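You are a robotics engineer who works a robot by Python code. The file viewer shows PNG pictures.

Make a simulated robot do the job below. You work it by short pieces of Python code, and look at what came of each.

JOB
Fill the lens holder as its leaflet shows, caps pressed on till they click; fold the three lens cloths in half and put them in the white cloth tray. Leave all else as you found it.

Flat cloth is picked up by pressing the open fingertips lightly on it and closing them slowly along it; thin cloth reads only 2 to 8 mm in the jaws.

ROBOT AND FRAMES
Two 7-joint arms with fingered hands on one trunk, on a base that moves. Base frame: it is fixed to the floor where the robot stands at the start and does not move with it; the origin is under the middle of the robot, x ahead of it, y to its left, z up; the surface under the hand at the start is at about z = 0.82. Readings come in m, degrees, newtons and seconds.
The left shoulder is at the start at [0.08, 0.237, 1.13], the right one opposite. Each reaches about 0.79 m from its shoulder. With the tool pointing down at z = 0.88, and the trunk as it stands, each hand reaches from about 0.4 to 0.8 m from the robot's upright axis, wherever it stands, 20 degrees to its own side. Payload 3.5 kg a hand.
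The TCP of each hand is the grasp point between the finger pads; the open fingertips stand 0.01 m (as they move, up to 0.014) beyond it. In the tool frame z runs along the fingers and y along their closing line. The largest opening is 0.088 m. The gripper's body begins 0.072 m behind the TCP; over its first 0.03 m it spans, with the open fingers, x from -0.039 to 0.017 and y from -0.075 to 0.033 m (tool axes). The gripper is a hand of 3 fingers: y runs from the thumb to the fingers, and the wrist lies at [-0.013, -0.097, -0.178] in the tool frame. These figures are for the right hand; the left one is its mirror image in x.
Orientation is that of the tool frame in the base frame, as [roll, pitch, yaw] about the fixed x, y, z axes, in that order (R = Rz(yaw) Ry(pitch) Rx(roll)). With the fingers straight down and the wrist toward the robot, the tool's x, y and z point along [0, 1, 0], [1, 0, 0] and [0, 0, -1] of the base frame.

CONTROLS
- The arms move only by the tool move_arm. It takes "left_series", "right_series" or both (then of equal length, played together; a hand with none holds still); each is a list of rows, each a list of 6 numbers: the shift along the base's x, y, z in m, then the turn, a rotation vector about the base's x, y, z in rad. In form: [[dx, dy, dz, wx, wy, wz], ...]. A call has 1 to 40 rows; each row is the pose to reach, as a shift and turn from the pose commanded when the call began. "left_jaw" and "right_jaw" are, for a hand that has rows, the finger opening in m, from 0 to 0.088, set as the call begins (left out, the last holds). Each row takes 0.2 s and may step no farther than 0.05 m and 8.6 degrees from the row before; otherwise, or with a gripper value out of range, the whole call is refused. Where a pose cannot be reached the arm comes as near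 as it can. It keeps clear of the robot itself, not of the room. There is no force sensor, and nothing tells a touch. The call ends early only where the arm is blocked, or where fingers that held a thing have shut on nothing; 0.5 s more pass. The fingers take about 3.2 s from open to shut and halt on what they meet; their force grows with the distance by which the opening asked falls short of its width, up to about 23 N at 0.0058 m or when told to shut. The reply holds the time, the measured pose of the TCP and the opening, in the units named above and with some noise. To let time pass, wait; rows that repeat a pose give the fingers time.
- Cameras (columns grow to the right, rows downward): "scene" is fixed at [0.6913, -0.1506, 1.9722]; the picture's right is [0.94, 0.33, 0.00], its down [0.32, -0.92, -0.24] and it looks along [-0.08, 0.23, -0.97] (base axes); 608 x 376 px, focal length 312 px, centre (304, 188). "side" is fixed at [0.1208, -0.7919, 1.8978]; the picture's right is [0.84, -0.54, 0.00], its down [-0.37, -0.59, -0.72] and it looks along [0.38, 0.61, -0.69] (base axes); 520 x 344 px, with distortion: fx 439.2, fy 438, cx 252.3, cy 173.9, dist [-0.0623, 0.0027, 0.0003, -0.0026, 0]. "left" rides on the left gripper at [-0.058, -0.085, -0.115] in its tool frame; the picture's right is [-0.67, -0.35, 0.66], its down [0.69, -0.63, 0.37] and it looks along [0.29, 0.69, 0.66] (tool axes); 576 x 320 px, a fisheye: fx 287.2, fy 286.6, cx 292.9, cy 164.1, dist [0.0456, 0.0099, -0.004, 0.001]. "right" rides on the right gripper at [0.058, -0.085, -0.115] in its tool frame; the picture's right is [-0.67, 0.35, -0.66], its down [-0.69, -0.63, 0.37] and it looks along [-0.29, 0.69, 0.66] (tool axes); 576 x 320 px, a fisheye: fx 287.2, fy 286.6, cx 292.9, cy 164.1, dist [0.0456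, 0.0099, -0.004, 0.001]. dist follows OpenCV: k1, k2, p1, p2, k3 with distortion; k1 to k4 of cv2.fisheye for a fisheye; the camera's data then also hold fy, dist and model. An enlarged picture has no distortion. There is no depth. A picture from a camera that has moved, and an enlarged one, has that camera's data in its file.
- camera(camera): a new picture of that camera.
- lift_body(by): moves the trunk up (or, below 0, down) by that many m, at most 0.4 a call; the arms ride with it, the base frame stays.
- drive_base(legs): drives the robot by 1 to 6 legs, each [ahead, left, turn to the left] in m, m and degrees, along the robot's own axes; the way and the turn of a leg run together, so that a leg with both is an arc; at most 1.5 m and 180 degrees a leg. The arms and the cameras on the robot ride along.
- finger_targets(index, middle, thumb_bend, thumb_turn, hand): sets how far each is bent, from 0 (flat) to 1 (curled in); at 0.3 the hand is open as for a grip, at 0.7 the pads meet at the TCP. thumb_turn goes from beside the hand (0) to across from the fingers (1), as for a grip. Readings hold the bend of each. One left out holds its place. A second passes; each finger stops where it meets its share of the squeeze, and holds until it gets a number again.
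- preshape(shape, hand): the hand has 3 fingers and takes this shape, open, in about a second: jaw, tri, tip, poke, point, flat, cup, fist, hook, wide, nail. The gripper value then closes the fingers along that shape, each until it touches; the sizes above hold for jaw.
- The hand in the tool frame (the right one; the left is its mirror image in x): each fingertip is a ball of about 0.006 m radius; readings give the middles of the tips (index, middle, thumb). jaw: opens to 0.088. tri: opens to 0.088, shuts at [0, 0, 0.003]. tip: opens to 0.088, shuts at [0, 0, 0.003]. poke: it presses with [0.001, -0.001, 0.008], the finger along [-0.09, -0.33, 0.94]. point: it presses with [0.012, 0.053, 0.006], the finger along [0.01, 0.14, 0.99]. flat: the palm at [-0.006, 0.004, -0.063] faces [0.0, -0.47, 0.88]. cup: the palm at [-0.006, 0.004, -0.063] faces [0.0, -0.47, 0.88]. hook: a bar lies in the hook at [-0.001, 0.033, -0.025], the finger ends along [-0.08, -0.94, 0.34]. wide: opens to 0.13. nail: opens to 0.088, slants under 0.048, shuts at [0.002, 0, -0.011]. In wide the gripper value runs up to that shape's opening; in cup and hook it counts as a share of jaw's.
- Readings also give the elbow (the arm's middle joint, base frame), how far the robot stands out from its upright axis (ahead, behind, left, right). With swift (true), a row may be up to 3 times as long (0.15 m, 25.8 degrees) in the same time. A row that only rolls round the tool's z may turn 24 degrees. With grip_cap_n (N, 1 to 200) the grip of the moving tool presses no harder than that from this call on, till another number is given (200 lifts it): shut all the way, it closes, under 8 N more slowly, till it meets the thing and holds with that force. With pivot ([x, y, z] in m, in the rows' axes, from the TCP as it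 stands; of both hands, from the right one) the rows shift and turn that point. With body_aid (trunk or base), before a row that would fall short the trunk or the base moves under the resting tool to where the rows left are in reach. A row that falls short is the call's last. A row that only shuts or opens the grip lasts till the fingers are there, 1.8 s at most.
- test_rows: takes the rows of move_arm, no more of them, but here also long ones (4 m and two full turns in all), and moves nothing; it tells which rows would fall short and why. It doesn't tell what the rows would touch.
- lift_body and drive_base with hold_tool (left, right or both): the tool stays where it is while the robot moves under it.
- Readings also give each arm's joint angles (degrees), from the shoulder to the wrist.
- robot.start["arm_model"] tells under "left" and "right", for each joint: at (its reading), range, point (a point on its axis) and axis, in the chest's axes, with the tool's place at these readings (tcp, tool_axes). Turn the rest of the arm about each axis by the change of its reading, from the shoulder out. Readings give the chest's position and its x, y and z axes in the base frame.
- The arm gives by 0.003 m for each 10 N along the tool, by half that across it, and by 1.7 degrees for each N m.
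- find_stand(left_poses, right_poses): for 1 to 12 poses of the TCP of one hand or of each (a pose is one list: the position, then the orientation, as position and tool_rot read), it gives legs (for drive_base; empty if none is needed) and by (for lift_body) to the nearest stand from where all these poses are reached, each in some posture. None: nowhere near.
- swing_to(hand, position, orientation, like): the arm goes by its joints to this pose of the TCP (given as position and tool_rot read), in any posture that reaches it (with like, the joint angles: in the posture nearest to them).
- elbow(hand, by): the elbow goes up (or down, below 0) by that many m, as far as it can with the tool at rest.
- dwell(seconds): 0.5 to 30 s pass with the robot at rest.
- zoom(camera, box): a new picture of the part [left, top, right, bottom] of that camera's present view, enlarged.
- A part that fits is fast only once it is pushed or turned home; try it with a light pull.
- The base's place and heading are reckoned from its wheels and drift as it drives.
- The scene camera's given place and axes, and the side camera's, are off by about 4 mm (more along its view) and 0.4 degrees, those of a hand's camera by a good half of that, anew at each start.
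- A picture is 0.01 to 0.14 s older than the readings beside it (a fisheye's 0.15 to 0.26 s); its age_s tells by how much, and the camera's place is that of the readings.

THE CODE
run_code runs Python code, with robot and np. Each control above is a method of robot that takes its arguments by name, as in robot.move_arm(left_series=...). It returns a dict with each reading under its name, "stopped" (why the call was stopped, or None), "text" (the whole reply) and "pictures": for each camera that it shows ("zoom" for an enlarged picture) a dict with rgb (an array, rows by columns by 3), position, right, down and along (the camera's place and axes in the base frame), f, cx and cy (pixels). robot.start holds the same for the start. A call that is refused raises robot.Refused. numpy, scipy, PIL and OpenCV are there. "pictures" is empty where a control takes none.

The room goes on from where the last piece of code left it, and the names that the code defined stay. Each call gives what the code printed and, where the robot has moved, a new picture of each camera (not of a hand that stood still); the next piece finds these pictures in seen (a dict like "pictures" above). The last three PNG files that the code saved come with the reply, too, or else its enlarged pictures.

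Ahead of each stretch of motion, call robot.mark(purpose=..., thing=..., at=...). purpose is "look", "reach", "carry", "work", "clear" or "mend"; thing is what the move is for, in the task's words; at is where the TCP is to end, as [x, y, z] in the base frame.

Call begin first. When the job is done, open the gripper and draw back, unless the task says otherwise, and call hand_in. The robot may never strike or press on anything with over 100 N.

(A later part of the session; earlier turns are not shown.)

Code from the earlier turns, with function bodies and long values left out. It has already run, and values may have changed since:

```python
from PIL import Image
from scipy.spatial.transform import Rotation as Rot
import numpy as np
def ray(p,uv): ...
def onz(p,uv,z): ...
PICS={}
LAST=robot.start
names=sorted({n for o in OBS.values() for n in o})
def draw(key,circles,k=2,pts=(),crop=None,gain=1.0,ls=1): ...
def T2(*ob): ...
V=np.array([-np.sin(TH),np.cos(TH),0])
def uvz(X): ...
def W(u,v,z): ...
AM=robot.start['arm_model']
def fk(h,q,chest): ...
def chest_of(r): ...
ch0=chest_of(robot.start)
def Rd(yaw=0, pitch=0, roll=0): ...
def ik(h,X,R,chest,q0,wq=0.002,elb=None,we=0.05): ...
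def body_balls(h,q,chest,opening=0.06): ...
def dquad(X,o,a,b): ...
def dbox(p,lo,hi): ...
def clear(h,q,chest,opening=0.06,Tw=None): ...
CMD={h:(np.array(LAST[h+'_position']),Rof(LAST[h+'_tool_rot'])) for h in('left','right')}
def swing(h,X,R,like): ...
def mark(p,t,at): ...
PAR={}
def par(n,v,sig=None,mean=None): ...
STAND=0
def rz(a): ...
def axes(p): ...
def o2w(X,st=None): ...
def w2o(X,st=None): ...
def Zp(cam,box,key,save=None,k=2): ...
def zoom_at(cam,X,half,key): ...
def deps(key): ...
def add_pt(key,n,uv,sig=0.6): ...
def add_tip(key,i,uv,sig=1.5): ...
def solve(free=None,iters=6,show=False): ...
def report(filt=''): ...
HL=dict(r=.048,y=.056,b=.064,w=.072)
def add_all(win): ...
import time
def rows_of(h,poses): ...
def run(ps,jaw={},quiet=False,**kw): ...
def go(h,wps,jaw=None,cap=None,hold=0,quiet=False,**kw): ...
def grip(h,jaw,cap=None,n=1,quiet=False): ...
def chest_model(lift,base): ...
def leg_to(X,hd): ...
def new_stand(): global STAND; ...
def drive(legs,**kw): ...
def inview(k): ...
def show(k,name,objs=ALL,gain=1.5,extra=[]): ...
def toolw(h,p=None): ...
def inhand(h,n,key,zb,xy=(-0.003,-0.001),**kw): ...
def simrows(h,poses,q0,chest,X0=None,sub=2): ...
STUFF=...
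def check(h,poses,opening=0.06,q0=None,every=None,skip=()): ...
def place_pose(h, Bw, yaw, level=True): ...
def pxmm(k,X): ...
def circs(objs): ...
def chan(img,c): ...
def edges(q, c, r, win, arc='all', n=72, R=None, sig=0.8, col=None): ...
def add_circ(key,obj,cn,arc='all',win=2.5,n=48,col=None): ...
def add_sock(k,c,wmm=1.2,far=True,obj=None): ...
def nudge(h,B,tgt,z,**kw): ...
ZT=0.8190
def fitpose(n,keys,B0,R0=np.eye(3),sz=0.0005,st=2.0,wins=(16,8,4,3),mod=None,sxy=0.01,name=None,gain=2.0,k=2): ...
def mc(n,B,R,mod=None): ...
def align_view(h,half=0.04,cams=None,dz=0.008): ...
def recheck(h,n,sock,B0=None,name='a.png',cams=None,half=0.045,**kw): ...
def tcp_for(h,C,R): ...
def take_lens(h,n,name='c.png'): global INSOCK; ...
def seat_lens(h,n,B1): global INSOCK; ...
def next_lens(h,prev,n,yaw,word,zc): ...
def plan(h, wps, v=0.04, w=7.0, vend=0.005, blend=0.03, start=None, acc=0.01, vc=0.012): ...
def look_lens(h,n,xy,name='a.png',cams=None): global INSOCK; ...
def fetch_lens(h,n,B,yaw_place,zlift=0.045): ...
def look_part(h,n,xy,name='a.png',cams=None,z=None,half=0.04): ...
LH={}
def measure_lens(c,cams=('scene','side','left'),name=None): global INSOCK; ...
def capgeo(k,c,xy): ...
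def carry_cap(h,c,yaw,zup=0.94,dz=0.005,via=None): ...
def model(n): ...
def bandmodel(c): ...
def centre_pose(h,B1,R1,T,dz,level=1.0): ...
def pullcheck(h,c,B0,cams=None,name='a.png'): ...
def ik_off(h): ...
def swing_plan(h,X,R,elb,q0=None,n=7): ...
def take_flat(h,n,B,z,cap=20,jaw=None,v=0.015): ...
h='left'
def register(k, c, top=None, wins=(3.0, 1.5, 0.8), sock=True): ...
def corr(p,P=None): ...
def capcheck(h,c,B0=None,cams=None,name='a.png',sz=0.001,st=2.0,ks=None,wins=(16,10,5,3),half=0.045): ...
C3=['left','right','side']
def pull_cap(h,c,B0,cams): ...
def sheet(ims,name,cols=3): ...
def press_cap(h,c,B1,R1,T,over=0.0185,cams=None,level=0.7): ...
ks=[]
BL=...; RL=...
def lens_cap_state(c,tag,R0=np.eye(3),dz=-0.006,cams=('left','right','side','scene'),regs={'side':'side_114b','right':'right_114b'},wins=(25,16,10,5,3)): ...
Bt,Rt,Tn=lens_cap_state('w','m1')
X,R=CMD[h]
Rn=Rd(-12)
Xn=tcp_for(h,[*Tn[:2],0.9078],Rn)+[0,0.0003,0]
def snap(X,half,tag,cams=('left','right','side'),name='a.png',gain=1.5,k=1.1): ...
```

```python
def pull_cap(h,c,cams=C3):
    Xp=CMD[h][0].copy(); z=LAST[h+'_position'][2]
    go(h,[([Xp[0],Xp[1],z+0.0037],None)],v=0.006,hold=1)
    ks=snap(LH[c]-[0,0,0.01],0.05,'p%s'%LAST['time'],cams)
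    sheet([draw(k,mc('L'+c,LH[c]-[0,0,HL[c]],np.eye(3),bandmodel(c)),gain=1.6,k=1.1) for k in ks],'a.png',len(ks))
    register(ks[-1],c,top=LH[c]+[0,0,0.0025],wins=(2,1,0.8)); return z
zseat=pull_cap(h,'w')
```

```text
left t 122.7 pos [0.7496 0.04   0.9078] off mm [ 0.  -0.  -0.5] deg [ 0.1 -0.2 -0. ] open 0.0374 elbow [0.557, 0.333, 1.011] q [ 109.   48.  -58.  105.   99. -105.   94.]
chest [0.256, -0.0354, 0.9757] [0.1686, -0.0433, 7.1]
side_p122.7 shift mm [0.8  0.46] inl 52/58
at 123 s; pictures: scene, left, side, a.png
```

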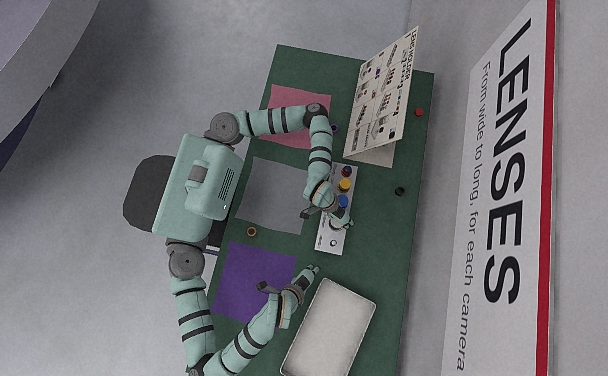

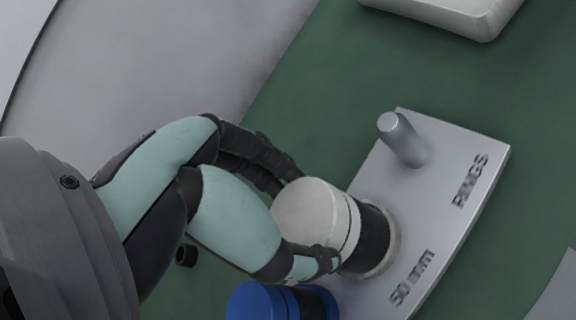

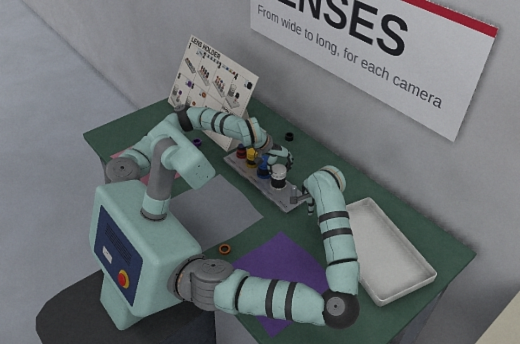

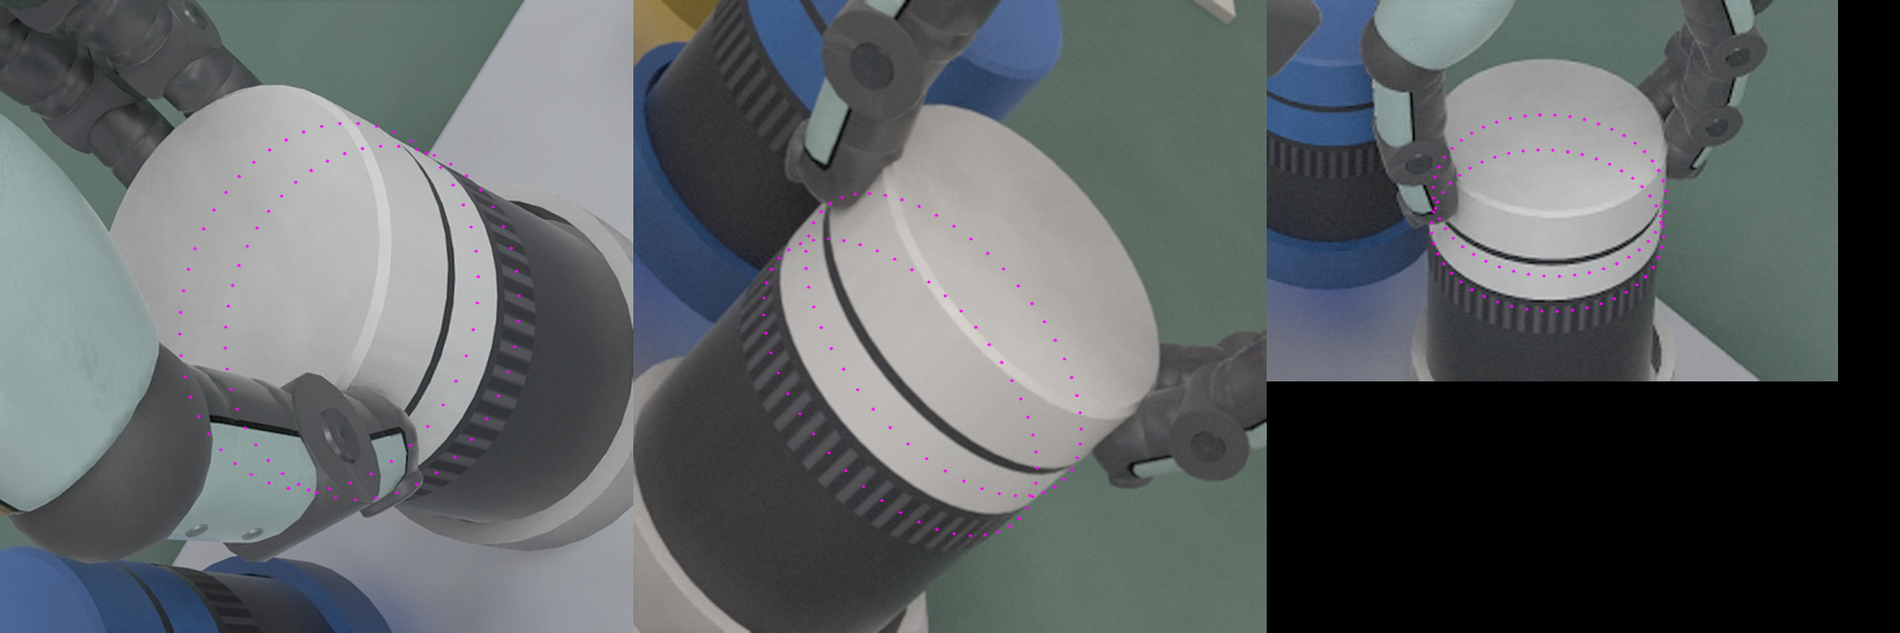

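```python
zoom_at('scene',[*PAR['o_Cr'],0.83],0.04,'cr_s'); Bcr,_=fitpose('Cr',['cr_s'],[*PAR['o_Cr'],ZT],st=0.1,sz=0.0002); print(uvz(Bcr))
for nm,ob in dict(TR=(('c0r',(661,592),2),('s0l',(381,131),1)),TL=(('c0l',(387,14),1),('s0l',(194,13),1)),foot=(('c0a',(808,112),2),('s0a',(443,61),2)),sign=(('c0w',(941,137),2),('s0w',(72,143),2))).items(): print(nm,uvz(T2(*ob)[0]))
print('BR',uvz(onz(corr(PICS['c0a']),(500/2,48/2),0.822)),'BL',uvz(onz(corr(PICS['c0l']),(243,114),0.822)),'corner',uvz(onz(corr(PICS['c0r']),(904/2,100/2),0.819)))
print('wall foot',uvz(onz(corr(PICS['c0w']),(822/2,10/2),0)),uvz(onz(corr(PICS['c0w']),(813/2,65/2),0)))
print('counter',[uvz(onz(corr(PICS['scene0']),u,z))[:2] for u,z in(((98,0),0),((60,55),0),((20,130),0),((0,170),0),((75,0),0.9),((0,85),0.9))])
CHREL=(np.array([0.0879,-0.0018+0.0018,0.9762]),Rot.from_rotvec([0,np.radians(22.0),0]).as_matrix())
def chest_at(u,v,hd,rel=None):
    c,C=rel or CHREL; Rb=rz(np.radians(hd+7.05)); return W(u,v,0)+Rb@c,Rb@C
print(chest_at(*uvz([0.1686,-0.0433,0])[:2],0.05)[0],LAST['chest position'])
def obst(X):
    p=uvz(X)
    return {'wall':(1.050 if p[2]>1.05 and p[1]<0.55 else 1.055)-p[0],'table':dbox(p,[.357,-.64,.77],[1.037,.660,.819]),
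     'leaflet':min(dquad(p,np.array([.728,.205,.82]),np.array([.1515,0,.265]),np.array([0,.424,0]))-0.004,
                   dquad(p,np.array([.915,.23,.82]),np.array([-.09,0,.17]),np.array([0,.38,0]))-0.004)}
res_=[]; t0=time.time()
for hd in(-75,-60,-45):
  for bu in(0.56,0.62,0.68):
    for bv in(1.02,1.08,1.14):
      chs=chest_at(bu,bv,hd)
      for psi in(-65,):
        X=np.array([Bcr[0],Bcr[1],0.85]); R=Rd(psi+7.05)
        for ez in(0.85,1.15):
          q,e,a=ik('left',X,R,chs,[90,20,-10,50,90,-80,60] if ez<1 else [130,30,-90,50,100,-80,90],elb=W(0.93,0.83,ez),we=0.03)
          if e>0.002: continue
          cl=clear('left',q,chs,0.05); res_.append((min(v[0] for v in cl.values()),hd,bu,bv,psi,ez,np.round(q).tolist(),np.round(uvz(fk('left',q,chs)[2][3]),3).tolist(),np.round(uvz(fk('left',q,chs)[2][1]),3).tolist(),cl))
res_.sort(key=lambda a:-a[0]); print(time.time()-t0,len(res_))
for a in res_[:22]: print(a)
```

```text
Cr bottom [0.9275 0.578  0.819 ] shift mm [ 0.27 -0.14  0.01] axis [-0. -0.] inl 95/95 sd [0.09 0.15 0.2  1.72 1.73]
[0.9914 0.4598 0.819 ]
TR [0.88   0.2067 1.0833]
TL [0.8768 0.6256 1.082 ]
foot [0.9215 0.208  0.8175]
sign [1.0522 0.4685 1.1122]
BR [0.728  0.2071 0.822 ] BL [0.7263 0.6262 0.822 ] corner [1.0342 0.6567 0.819 ]
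wall foot [ 1.0521  1.8405 -0.    ] [1.0518 1.5869 0.    ]
counter [array([-1.3053,  1.3795]), array([-1.3956,  0.8596]), array([-1.4259,  0.2459]), array([-1.4319, -0.0486]), array([-0.4957,  0.625 ]), array([-0.624 ,  0.1885])]
[ 0.2558 -0.0324  0.9762] [0.256, -0.0354, 0.9757]
10.148137092590332 46
(0.018, -75, 0.56, 1.08, -65, 0.85, [75.0, 33.0, -2.0, 85.0, 64.0, -127.0, 69.0], [0.979, 0.773, 0.844], [0.825, 1.001, 0.97], {'wall': (0.018, 'wrist'), 'table': (0.045, 'fore'), 'leaflet': (0.021, 'wrist')})
(0.018, -75, 0.56, 1.14, -65, 0.85, [86.0, 34.0, -12.0, 64.0, 58.0, -109.0, 61.0], [0.969, 0.806, 0.892], [0.824, 1.059, 0.973], {'wall': (0.018, 'wrist'), 'table': (0.073, 'palm'), 'leaflet': (0.021, 'wrist')})
(0.018, -60, 0.56, 1.08, -65, 0.85, [92.0, 18.0, -17.0, 62.0, 56.0, -108.0, 60.0], [0.969, 0.809, 0.897], [0.836, 1.069, 0.975], {'wall': (0.018, 'wrist'), 'table': (0.073, 'palm'), 'leaflet': (0.021, 'wrist')})
(0.018, -60, 0.56, 1.14, -65, 0.85, [116.0, 12.0, -45.0, 12.0, 71.0, -73.0, 40.0], [0.901, 0.833, 1.005], [0.834, 1.127, 0.982], {'wall': (0.018, 'wrist'), 'table': (0.073, 'palm'), 'leaflet': (0.021, 'wrist')})
(0.018, -60, 0.56, 1.14, -65, 1.15, [120.0, 14.0, -90.0, 12.0, 113.0, -68.0, 40.0], [0.901, 0.833, 1.007], [0.834, 1.127, 0.984], {'wall': (0.018, 'wrist'), 'table': (0.073, 'palm'), 'leaflet': (0.021, 'wrist')})
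(0.018, -60, 0.62, 1.14, -65, 0.85, [107.0, 8.0, -21.0, 32.0, 47.0, -89.0, 54.0], [0.96, 0.833, 0.962], [0.895, 1.127, 0.979], {'wall': (0.018, 'wrist'), 'table': (0.073, 'palm'), 'leaflet': (0.021, 'wrist')})
(0.018, -60, 0.62, 1.14, -65, 1.15, [130.0, 16.0, -123.0, 32.0, 135.0, -58.0, 53.0], [0.96, 0.839, 1.05], [0.893, 1.127, 0.987], {'wall': (0.018, 'wrist'), 'table': (0.073, 'palm'), 'leaflet': (0.021, 'wrist')})
(0.018, -60, 0.68, 1.14, -65, 0.85, [106.0, -3.0, -2.0, 35.0, 27.0, -95.0, 56.0], [0.974, 0.828, 0.945], [0.955, 1.128, 0.979], {'wall': (0.018, 'wrist'), 'table': (0.073, 'palm'), 'leaflet': (0.021, 'wrist')})
(0.018, -45, 0.56, 1.02, -65, 0.85, [98.0, 4.0, -23.0, 56.0, 55.0, -103.0, 57.0], [0.96, 0.815, 0.911], [0.829, 1.08, 0.977], {'wall': (0.018, 'wrist'), 'table': (0.073, 'palm'), 'leaflet': (0.021, 'wrist')})
(0.018, -45, 0.62, 1.08, -65, 0.85, [124.0, -6.0, -68.0, 11.0, 92.0, -71.0, 47.0], [0.926, 0.839, 1.007], [0.887, 1.138, 0.985], {'wall': (0.018, 'wrist'), 'table': (0.073, 'palm'), 'leaflet': (0.021, 'wrist')})
(0.018, -45, 0.62, 1.08, -65, 1.15, [126.0, -6.0, -89.0, 11.0, 113.0, -68.0, 46.0], [0.925, 0.839, 1.007], [0.887, 1.138, 0.986], {'wall': (0.018, 'wrist'), 'table': (0.073, 'palm'), 'leaflet': (0.021, 'wrist')})
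(0.018, -45, 0.68, 1.08, -65, 0.85, [119.0, -10.0, -39.0, 22.0, 61.0, -82.0, 59.0], [0.978, 0.838, 0.991], [0.948, 1.138, 0.983], {'wall': (0.018, 'wrist'), 'table': (0.073, 'palm'), 'leaflet': (0.021, 'wrist')})
(0.018, -45, 0.68, 1.08, -65, 1.15, [134.0, -7.0, -113.0, 22.0, 133.0, -64.0, 56.0], [0.973, 0.84, 1.029], [0.946, 1.138, 0.988], {'wall': (0.018, 'wrist'), 'table': (0.073, 'palm'), 'leaflet': (0.021, 'wrist')})
(0.016, -45, 0.56, 1.02, -65, 1.15, [130.0, 23.0, -101.0, 57.0, 109.0, -60.0, 63.0], [0.989, 0.836, 1.067], [0.827, 1.078, 0.987], {'wall': (0.016, 'upper'), 'table': (0.073, 'palm'), 'leaflet': (0.021, 'wrist')})
(0.015, -75, 0.56, 1.14, -65, 1.15, [131.0, 54.0, -121.0, 65.0, 112.0, -53.0, 65.0], [0.99, 0.831, 1.095], [0.82, 1.057, 0.987], {'wall': (0.015, 'upper'), 'table': (0.073, 'palm'), 'leaflet': (0.021, 'wrist')})
(0.013, -60, 0.56, 1.08, -65, 1.15, [132.0, 37.0, -115.0, 62.0, 113.0, -54.0, 65.0], [0.992, 0.832, 1.09], [0.832, 1.067, 0.988], {'wall': (0.013, 'upper'), 'table': (0.073, 'palm'), 'leaflet': (0.021, 'wrist')})
(0.003, -60, 0.68, 1.14, -65, 1.15, [131.0, 13.0, -115.0, 36.0, 125.0, -62.0, 65.0], [1.002, 0.836, 1.053], [0.953, 1.127, 0.987], {'wall': (0.003, 'upper'), 'table': (0.073, 'palm'), 'leaflet': (0.021, 'wrist')})
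(0.003, -45, 0.62, 1.02, -65, 0.85, [98.0, 1.0, -27.0, 61.0, 56.0, -108.0, 67.0], [1.002, 0.809, 0.904], [0.889, 1.08, 0.976], {'wall': (0.003, 'upper'), 'table': (0.073, 'palm'), 'leaflet': (0.021, 'wrist')})
(-0.005, -60, 0.62, 1.08, -65, 0.85, [92.0, 15.0, -22.0, 66.0, 57.0, -113.0, 70.0], [1.01, 0.801, 0.892], [0.896, 1.069, 0.975], {'wall': (-0.005, 'upper'), 'table': (0.073, 'palm'), 'leaflet': (0.021, 'wrist')})
(-0.009, -75, 0.62, 1.14, -65, 0.85, [86.0, 31.0, -18.0, 70.0, 61.0, -114.0, 72.0], [1.014, 0.799, 0.889], [0.884, 1.059, 0.973], {'wall': (-0.009, 'upper'), 'table': (0.073, 'palm'), 'leaflet': (0.021, 'wrist')})
(-0.015, -60, 0.56, 1.02, -65, 0.85, [85.0, 29.0, -24.0, 83.0, 72.0, -119.0, 75.0], [1.02, 0.79, 0.876], [0.836, 1.01, 0.972], {'wall': (-0.015, 'upper'), 'table': (0.07, 'fore'), 'leaflet': (0.021, 'wrist')})
(-0.02, -75, 0.56, 1.02, -65, 0.85, [68.0, 43.0, -6.0, 101.0, 81.0, -135.0, 84.0], [1.025, 0.758, 0.837], [0.825, 0.943, 0.968], {'wall': (-0.02, 'upper'), 'table': (0.034, 'fore'), 'leaflet': (0.021, 'wrist')})
at 123 s; pictures: 419_zoom.png
```

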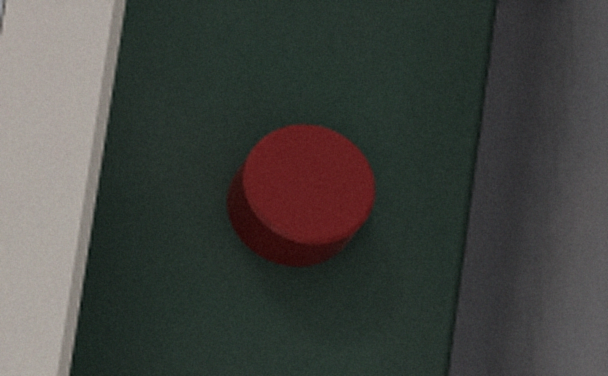

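```python
print('leg foot',uvz(onz(corr(PICS['s1body']),(517/2,386/2),0)),uvz(onz(corr(PICS['s1body']),(533/2,376/2),0)))
def obst(X):
    p=uvz(X)
    return {'wall':1.051-p[0],'table':dbox(p,[.357,-.64,.77],[1.036,.660,.819]),
     'leaflet':min(dquad(p,np.array([.7275,.205,.82]),np.array([.1515,0,.263]),np.array([0,.422,0]))-0.004,
                   dquad(p,np.array([.915,.23,.82]),np.array([-.09,0,.17]),np.array([0,.38,0]))-0.004)}
X,R=CMD['left']; Xd=X-[0,0,0.0035]; Xret=W(0.63,0.16,0.955); Rret=Rd(-20)
pret=plan('left',[([X[0],X[1],0.95],None),(Xret,Rret)],start=(Xd,R),vend=0.01)
qs=check('left',pret,0.062,skip=('Lw',)); qret=qs[-1]; qr=np.array(LAST['right_joint angles'])
def sweep(a,b,n=8):
    best={}
    for t in np.linspace(0,1,n):
        s=np.array(a)+t*(np.array(b)-np.array(a)); chs=chest_at(*s)
        for hh,q in(('left',qret),('right',qr)):
            for k,v in clear(hh,q,chs,0.06).items():
                if (hh,k) not in best or v[0]<best[hh,k][0]: best[hh,k]=v
    print(best)
sweep((0.162,-0.064,0),(0.0,0.95,0)); sweep((0,0.95,0),(0.39,0.96,-45))
for st_ in((0.39,0.96,-45),(0.41,0.96,-45),(0.39,0.93,-45),(0.42,0.98,-50)):
  chs=chest_at(*st_); x0,R0,_,_=fk('left',qret,chs)
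  for psi in(-62,):
    Rg=Rd(psi+7.05); Xg=W(0.9914,0.4598,0.8305)
    pin=plan('left',[(W(0.985,0.70,0.85),Rg),(Xg+[0,0,0.02],Rg),(Xg,Rg)],start=(x0,R0),blend=0.02)
    qq=simrows('left',pin,qret,chs); best={}
    for q in qq:
        for k,v in clear('left',q,chs,0.05).items():
            if k not in best or v[0]<best[k][0]: best[k]=v
    fo=min((obst(c)['leaflet']-r,n) for c,r,n in body_balls('left',qq[-4],chs) if n in('fore','cam')); up_=min(obst(c)['wall']-r for q in qq for c,r,n in body_balls('left',q,chs) if n in('fore','upper'))
    print(st_,psi,np.round(uvz(x0),3),best,'fore',np.round(fo[0],3),fo[1],'arm-wall',round(up_,3),np.round(qq[-1]),np.round(qq[-4]),np.round(uvz(fk('left',qq[-1],chs)[2][3]),3),np.linalg.norm(fk('left',qq[-1],chs)[0]-Xg).round(4))
```

```text
leg foot [0.3969 0.5945 0.    ] [ 0.424   0.5953 -0.    ]
left 15 rows; end q [ 86. 101. -30. 132. 126. -87.  61.] elbow [0.3376 0.4902 1.0551] {'wall': (0.249, 'finger', 0), 'table': (0.11, 'upper', 14), 'leaflet': (0.126, 'finger', 13), 'post': (0.06, 'finger', 0), 'Lr': (0.09, 'finger', 11), 'Ly': (0.061, 'finger', 8), 'Lb': (0.044, 'finger', 6)}
   every row is in reach
{('left', 'wall'): (0.372, 'finger'), ('left', 'table'): (0.111, 'upper'), ('left', 'leaflet'): (0.127, 'finger'), ('right', 'wall'): (0.341, 'finger'), ('right', 'table'): (0.113, 'upper'), ('right', 'leaflet'): (0.154, 'finger')}
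{('left', 'wall'): (0.084, 'upper'), ('left', 'table'): (0.219, 'palm'), ('left', 'leaflet'): (0.12, 'finger'), ('right', 'wall'): (0.38, 'finger'), ('right', 'table'): (0.111, 'upper'), ('right', 'leaflet'): (0.128, 'finger')}
(0.39, 0.96, -45) -62 [0.878 0.791 0.96 ] {'wall': (0.019, 'wrist'), 'table': (0.054, 'palm'), 'leaflet': (0.014, 'wrist')} fore 0.027 cam arm-wall 0.04 [102.  32. -52.  50.  82. -79.  44.] [103.  34. -51.  54.  84. -83.  46.] [0.891 0.826 0.959] 0.0
(0.41, 0.96, -45) -62 [0.898 0.791 0.96 ] {'wall': (0.019, 'wrist'), 'table': (0.054, 'palm'), 'leaflet': (0.014, 'wrist')} fore 0.027 cam arm-wall 0.02 [102.  33. -52.  56.  81. -81.  49.] [102.  35. -52.  59.  84. -85.  51.] [0.914 0.83  0.955] 0.0
(0.39, 0.93, -45) -62 [0.878 0.761 0.96 ] {'wall': (0.019, 'wrist'), 'table': (0.054, 'palm'), 'leaflet': (0.014, 'wrist')} fore 0.027 cam arm-wall 0.04 [ 99.  39. -52.  63.  83. -82.  50.] [100.  41. -51.  65.  86. -85.  51.] [0.914 0.83  0.951] 0.0
(0.42, 0.98, -50) -62 [0.891 0.769 0.96 ] {'wall': (0.005, 'upper'), 'table': (0.054, 'palm'), 'leaflet': (0.014, 'wrist')} fore 0.027 cam arm-wall 0.005 [ 99.  38. -52.  61.  81. -83.  54.] [100.  40. -51.  64.  84. -86.  55.] [0.932 0.832 0.953] 0.0
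at 123 s; pictures: scene, side
```

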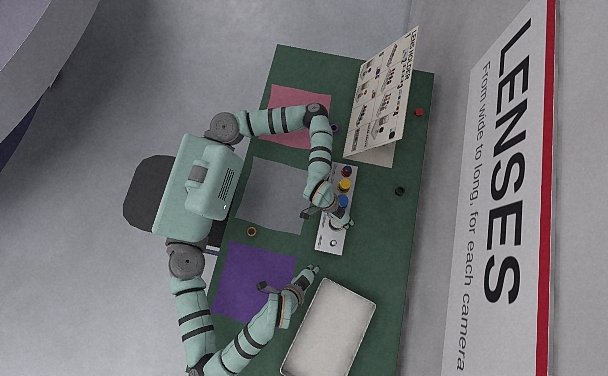

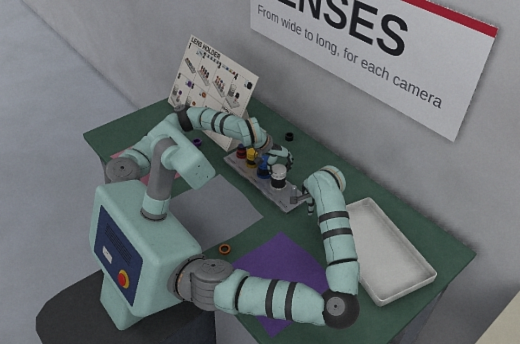

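```python
def legs_to(pts):
    b=list(LAST['robot x, y, heading']); out=[]; a=np.degrees(PAR['stand_%d'%STAND][2])
    for u,v,hd in pts:
        X=w2o(W(u,v,0)); hd=hd+7.05-a; th=np.radians(hd-b[2]); d=rz(-np.radians(b[2])-th/2)@np.array([X[0]-b[0],X[1]-b[1],0])/np.sinc(th/2/np.pi)
        out.append([float(d[0]),float(d[1]),float(np.degrees(th))]); b=[X[0],X[1],hd]
    return out
h='left'; STUFF['Lw']=(*PAR['o_Sw'],.0255,0.908)
mark('work','white cap',Xd); go(h,[(Xd,None)],v=0.004,quiet=True)
mark('clear','white cap',Xret); grip(h,0.064,quiet=True); run({h:pret},{h:0.05})
lg=legs_to([(0.0,0.95,0),(0.385,0.96,-45)]); print(lg)
mark('reach','red cap',W(0.9914,0.4598,0.8305))
r=drive(lg); print(uvz([*LAST['robot x, y, heading'][:2],0]))
```

```text
left t 128.2 pos [0.6049 0.2361 0.9551] off mm [-0.7 -0.   0.1] deg [-0.  -0.1  0.3] open 0.0493 elbow [0.337, 0.492, 1.054] q [ 86. 100. -30. 132. 125. -87.  62.]
chest [0.2544, -0.0346, 0.9762] [0.1686, -0.0433, 7.1]
[[-0.16341800549349614, 1.0140433449726372, -0.00902539075415465], [0.36107589703589305, 0.160669740943694, -45.00000000000001]]
left t 135.9 pos [0.7525 0.8956 0.9545] off mm [0. 0. 0.] deg [0. 0. 0.] open 0.0493 elbow [0.745, 1.266, 1.053] q [ 86. 100. -30. 132. 125. -87.  62.]
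right t 135.9 pos [0.5296 0.5427 0.9687] off mm [0. 0. 0.] deg [0. 0. 0.] open 0.0532 elbow [0.182, 0.44, 1.033] q [ 95.  86. -39. 115. 135. -89.  30.]
chest [0.3131, 0.955, 0.976] [0.2469, 1.0085, -38.7]
[0.3688 0.9706 0.    ]
at 136 s; pictures: scene, right, left, side
```

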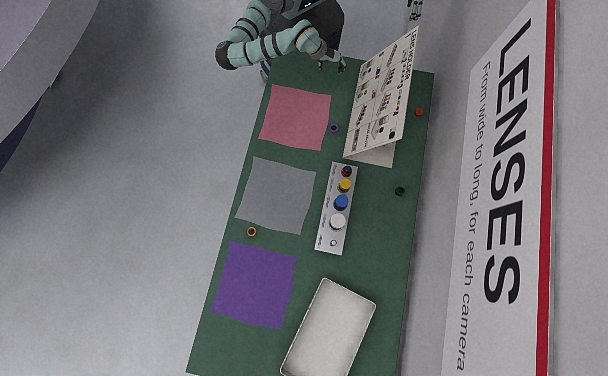

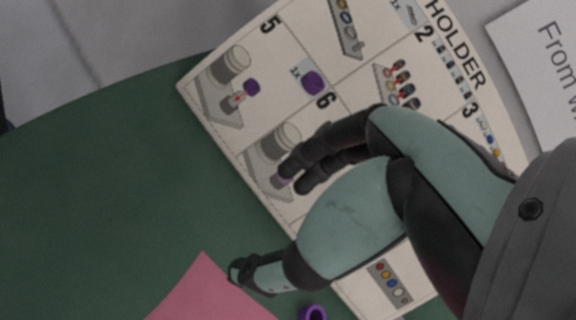

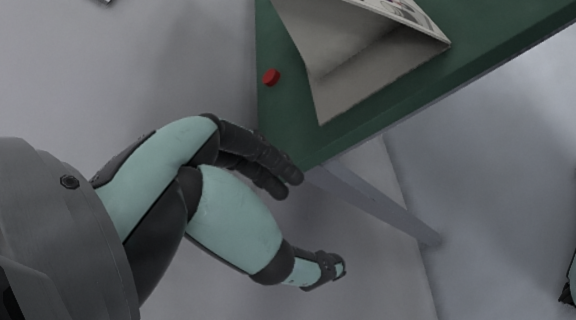

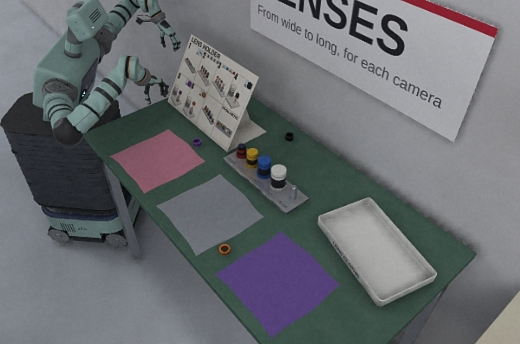

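```python
Zp('left',[240,0,470,180],'l5a'); Zp('right',[140,60,380,320],'r5a'); Zp('side',[130,0,280,130],'s5a')
par('p_BL',W(.7263,.6262,.8225),0.004); names.append('BL')
show('l5a','a.png',['Cr'] if 0 else [],extra=[([*Bcr[:2],0.831],.0164)]); show('r5a','b.png',['Rp'])
X,R=toolw('left'); tl=X+np.array(LAST['left_fingertips'])@R.T; X,R=toolw('right'); tr=X+np.array(LAST['right_fingertips'])@R.T
Image.fromarray(draw('s5a',[],k=2.5,pts=[*tl,*tr,PAR['p_BL']],gain=1.5)).save('c.png')
```

```text
l5a {'H3': [365.0, 4.0], 'BL': [962.0, 455.0]}
r5a {'K2': [407.0, 715.0], 'BL': [266.0, 82.0]}
at 136 s; pictures: a.png, b.png, c.png
```

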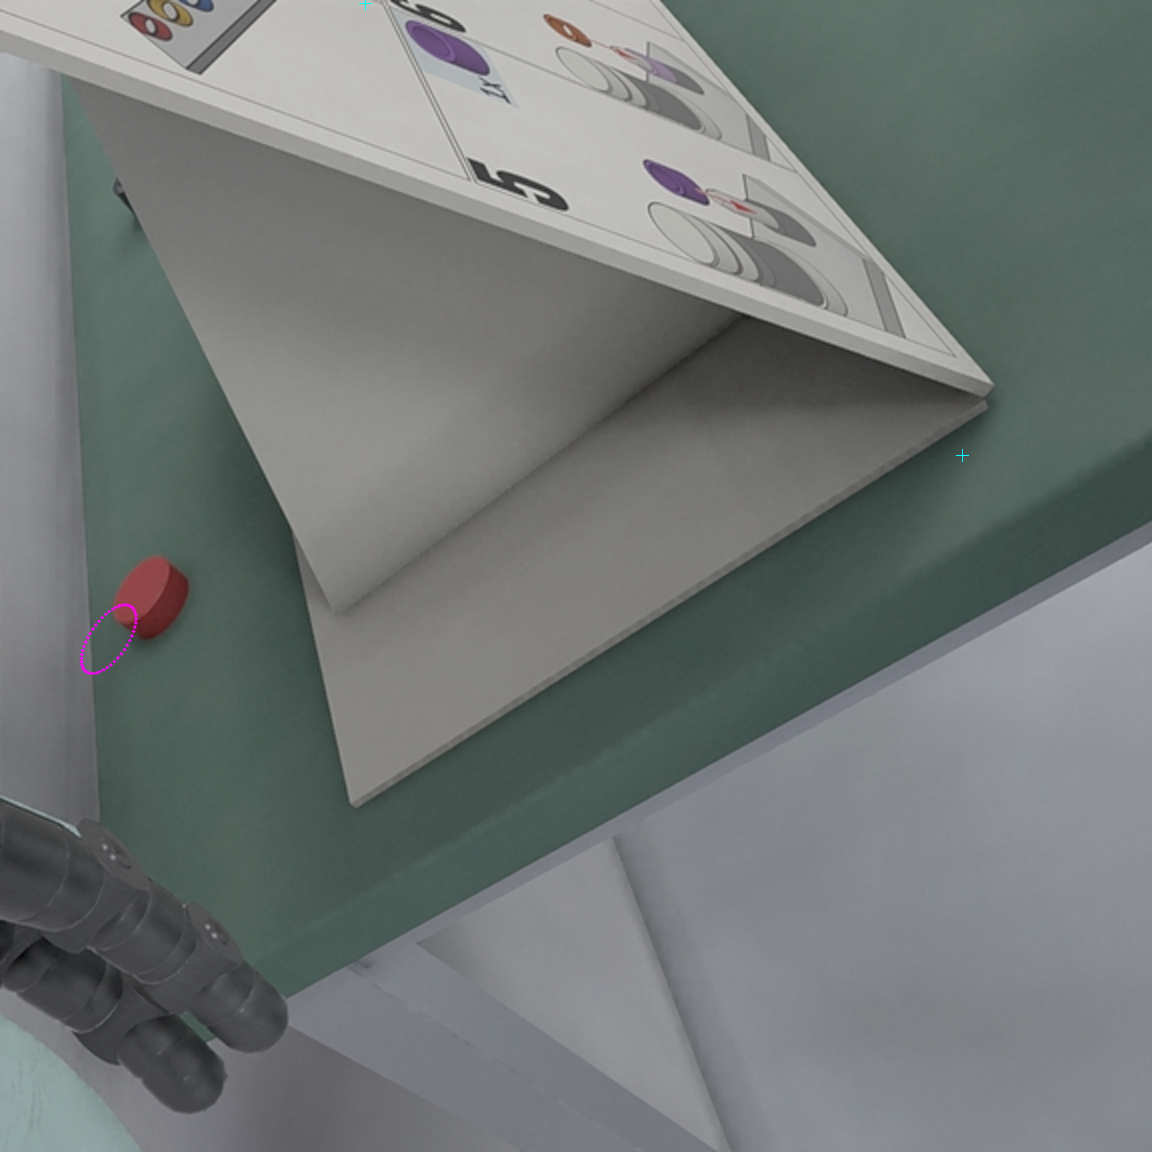

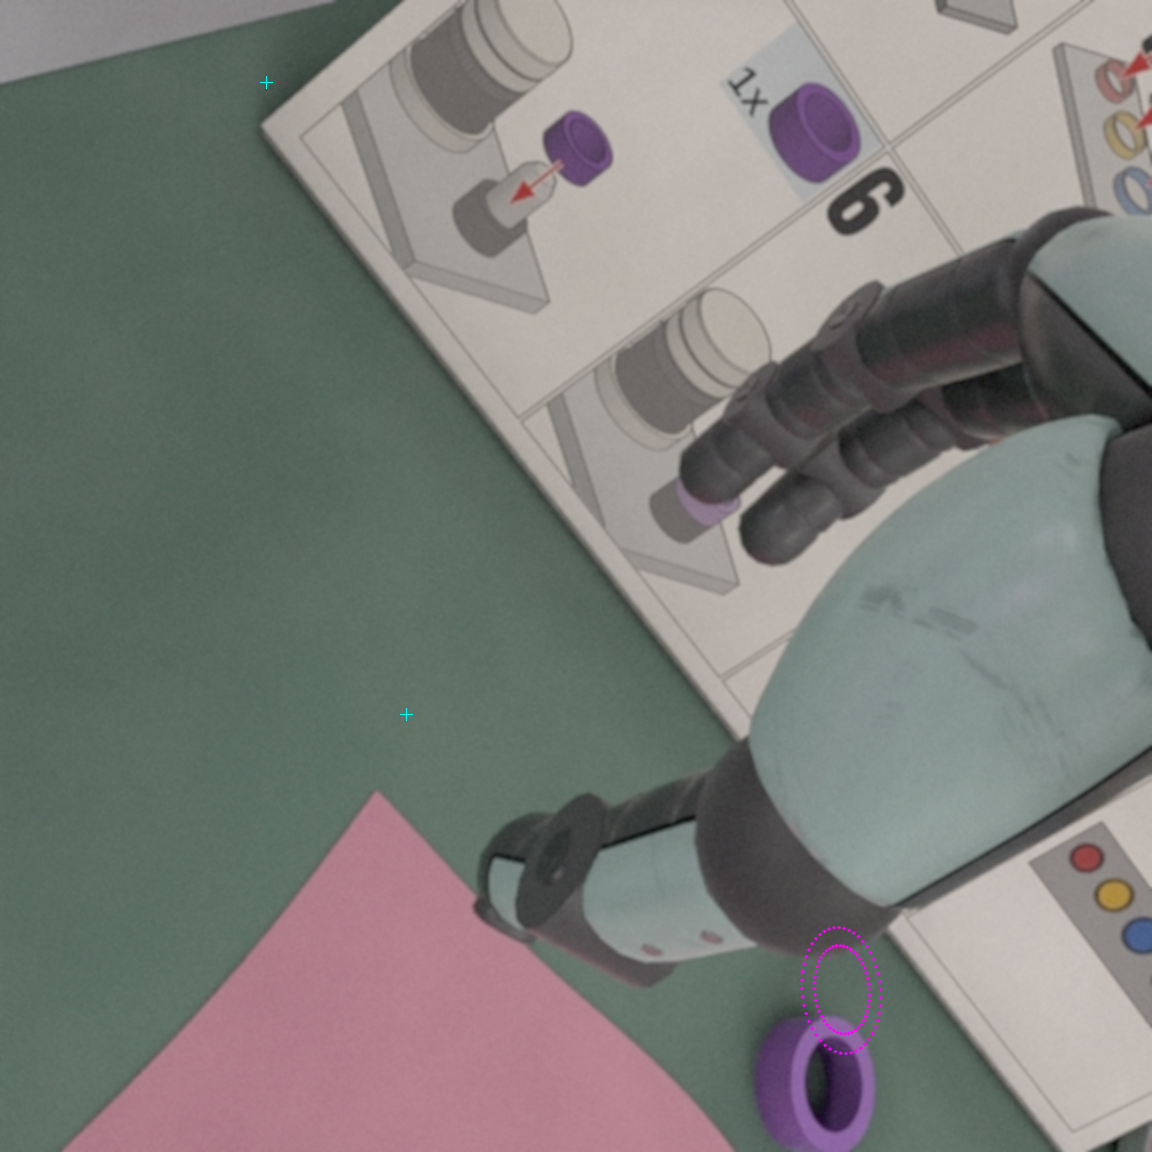

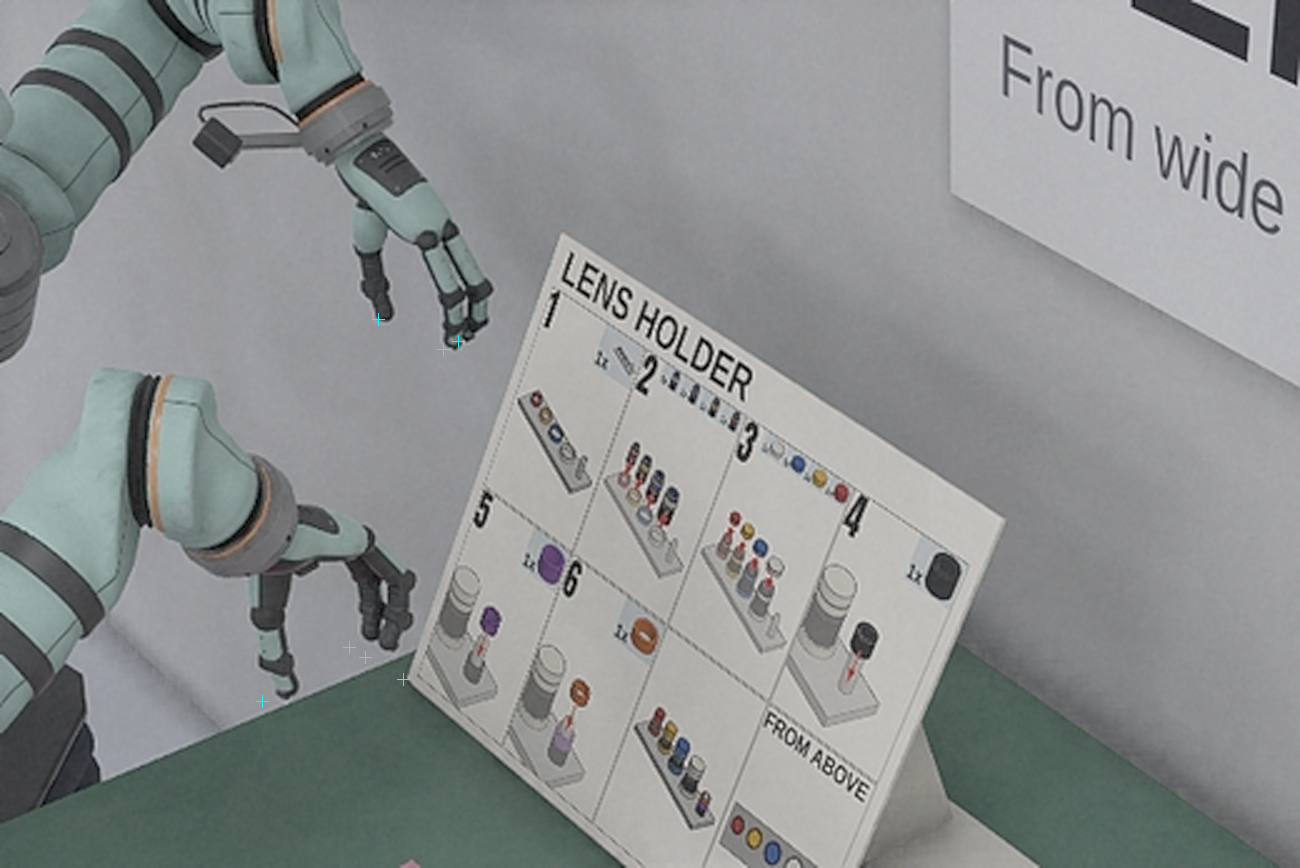

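```python
par('p_Rpt',[*PAR['o_Rp'],0.8342],0.0005); par('p_Crt',[*Bcr[:2],0.8315],0.0005)
add_pt('r5a','K2',(377/2,790/2),1.0); add_pt('r5a','Rpt',(831/2,1085/2),1.5); add_pt('l5a','Crt',(142/2,591/2),1.0)
add_pt('l5a','BL',(993/2,385/2),1.0); add_pt('r5a','BL',(260/2,127/2),1.0); add_pt('s5a','BL',(408/2.5,678/2.5),1.0)
fr=['stand_%d'%STAND,'p_BL','p_Rpt','p_Crt','pose_'+PICS['l5a']['pose'],'pose_'+PICS['r5a']['pose']]
solve(free=fr[:1],iters=2); sd=solve(free=fr,iters=8); report('5a')
print(PAR[fr[0]],sd[fr[0]],uvz(PAR['p_BL']))
ql=corr(PICS['l5a'])
for nm,u,z in(('foot corner',(352,802),.822),('wedge corner',(338,614),.822),('wedge front',(745,318),.822),('table back',(98,815),.819),('table back',(65,90),.819)): print(nm,uvz(onz(ql,np.array(u)/2,z)))
vw=uvz(onz(ql,(169,307),.822))[1]
for u in((293,530),(180,300),(75,85)):
    o,d=ray(ql,np.array(u)/2); t=(vw-o@V)/(d@V); print('wedge edge',uvz(o+t*d))
for u in((985,397),(500,232),(0,52)):
    o,d=ray(ql,np.array(u)/2); t=(uvz(PAR['p_BL'])[1]-o@V)/(d@V); print('board back edge',uvz(o+t*d))
b=LAST['robot x, y, heading']; print('base',uvz(o2w([b[0],b[1],0])),b[2]+np.degrees(PAR[fr[0]][2])-7.05)
Zp('left',[20,0,260,130],'l5b','a.png')
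```

```text
('pt', 'r5a', 'K2') 2 [-0.6  0.4]
('pt', 'r5a', 'Rpt') 2 [ 0.6 -2.1]
('pt', 'l5a', 'Crt') 2 [-2.9 -0.6]
('pt', 'l5a', 'BL') 2 [0.4 0.2]
('pt', 'r5a', 'BL') 2 [ 0.5 -0. ]
('pt', 's5a', 'BL') 2 [-0.2  0.1]
[0.0091 0.003  0.0209] [0.0022 0.0017 0.0043] [0.728  0.6239 0.8242]
foot corner [0.9183 0.6243 0.822 ]
wedge corner [0.9078 0.5427 0.822 ]
wedge front [0.7604 0.5445 0.822 ]
table back [1.033  0.5511 0.819 ]
table back [ 1.0262 -0.1631  0.819 ]
wedge edge [0.8978 0.5427 0.8598]
wedge edge [0.8747 0.5427 0.9379]
wedge edge [0.859  0.5427 0.9905]
board back edge [0.7303 0.6239 0.8225]
board back edge [0.7971 0.6239 0.936 ]
board back edge [0.8465 0.6239 1.0226]
base [0.3782 0.9724 0.    ] -44.551181721915384
at 136 s; pictures: a.png
```

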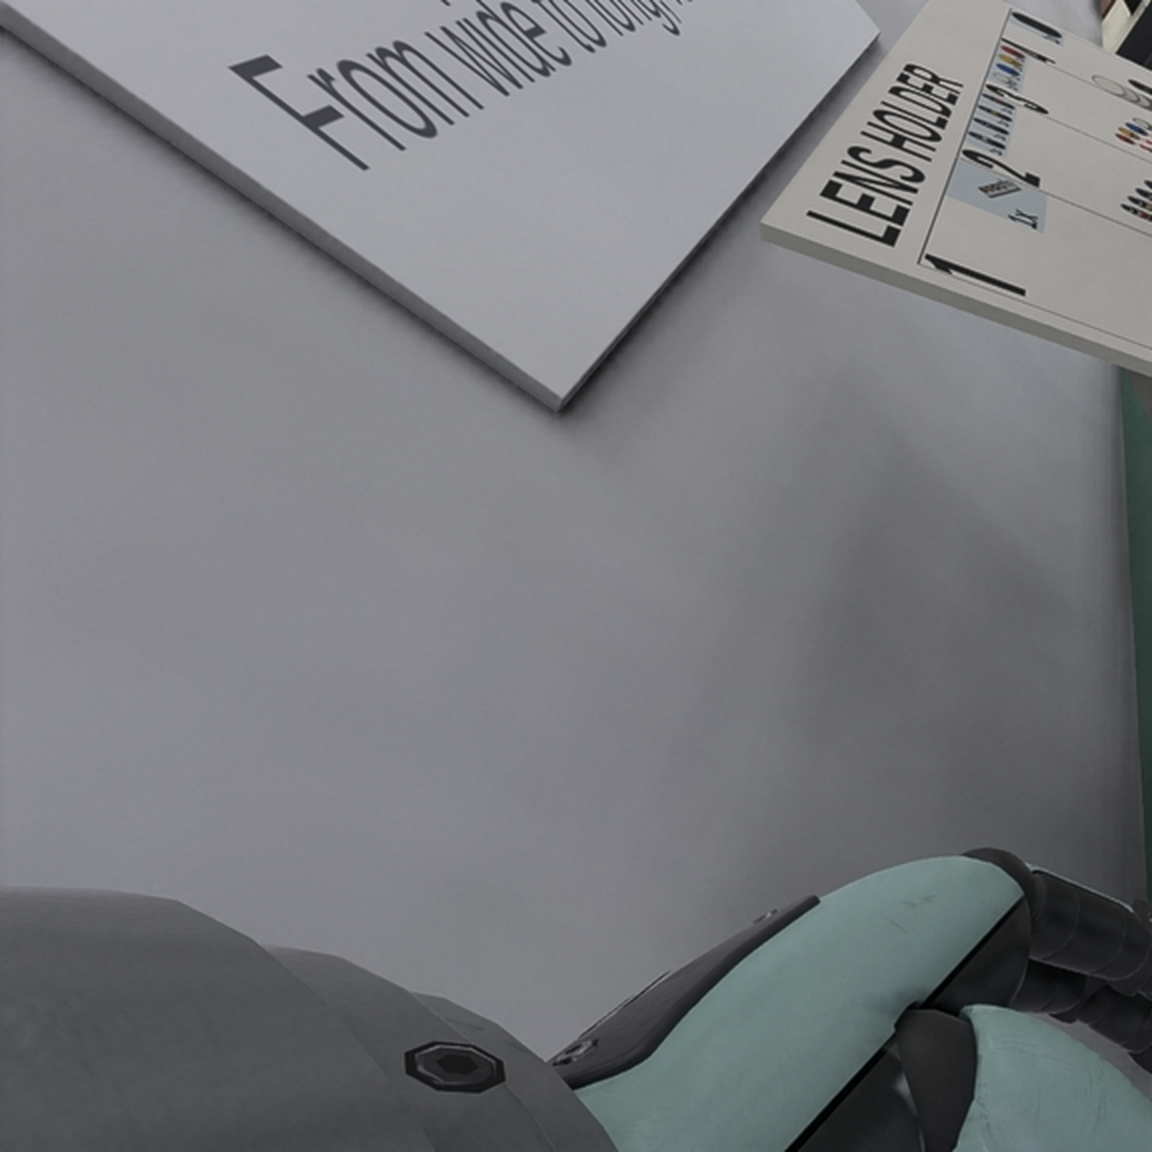

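```python
def frame_of(ax):
    ax=ax/np.linalg.norm(ax); e=np.cross(ax,[0.3,0.5,0.8]); e/=np.linalg.norm(e); return np.stack([e,np.cross(ax,e),ax],1)
def wrist_circles(h,q,chest,Xtrue,Tw=lambda x:x,a0=0):
    x,R,P,A=fk(h,q,chest); off=np.array(Xtrue)-x; w=P[5]+off; Q=rz(a0); o=[]
    for s in(-0.045,0,0.045): o.append((Tw(w+A[5]*s),0.04,Q@frame_of(A[5])))
    ax7=R@np.array([0,.6,.8])
    for s in(0.055,0.08): o.append((Tw(w+ax7*s),0.04,Q@frame_of(ax7)))
    m=1 if h=='right' else -1; cam=np.array(Xtrue)+R@np.array([m*.058,-.085,-.115]); vw=R@np.array([-m*.29,.69,.66])
    return o,[Tw(w),Tw(cam),Tw(cam-vw*0.025)]
ims=[]
for key,hh in(('c0c','left'),('s0c','left'),('c0d','right'),('s0body','right')):
    o,pts=wrist_circles(hh,AM[hh]['at'],ch0,robot.start[hh+'_position'])
    ims.append(draw(key,o,k=3,pts=pts,gain=1.4,crop=((pts[0]*2+pts[1])/3,310)))
zoom_at('side',o2w(np.array(LAST['left_position'])+[-.05,.03,.14]),0.14,'s5b'); zoom_at('side',o2w(np.array(LAST['right_position'])+[-.05,-.03,.14]),0.14,'s5c')
for key,hh in(('s5b','left'),('s5c','right')):
    o,pts=wrist_circles(hh,LAST[hh+'_joint angles'],chest_of(LAST),LAST[hh+'_position'],o2w,PAR['stand_%d'%STAND][2])
    ims.append(draw(key,o,k=2,pts=pts,gain=1.4,crop=((pts[0]*2+pts[1])/3,310)))
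sheet(ims,'a.png',3)
```

```text
at 136 s; pictures: a.png
```

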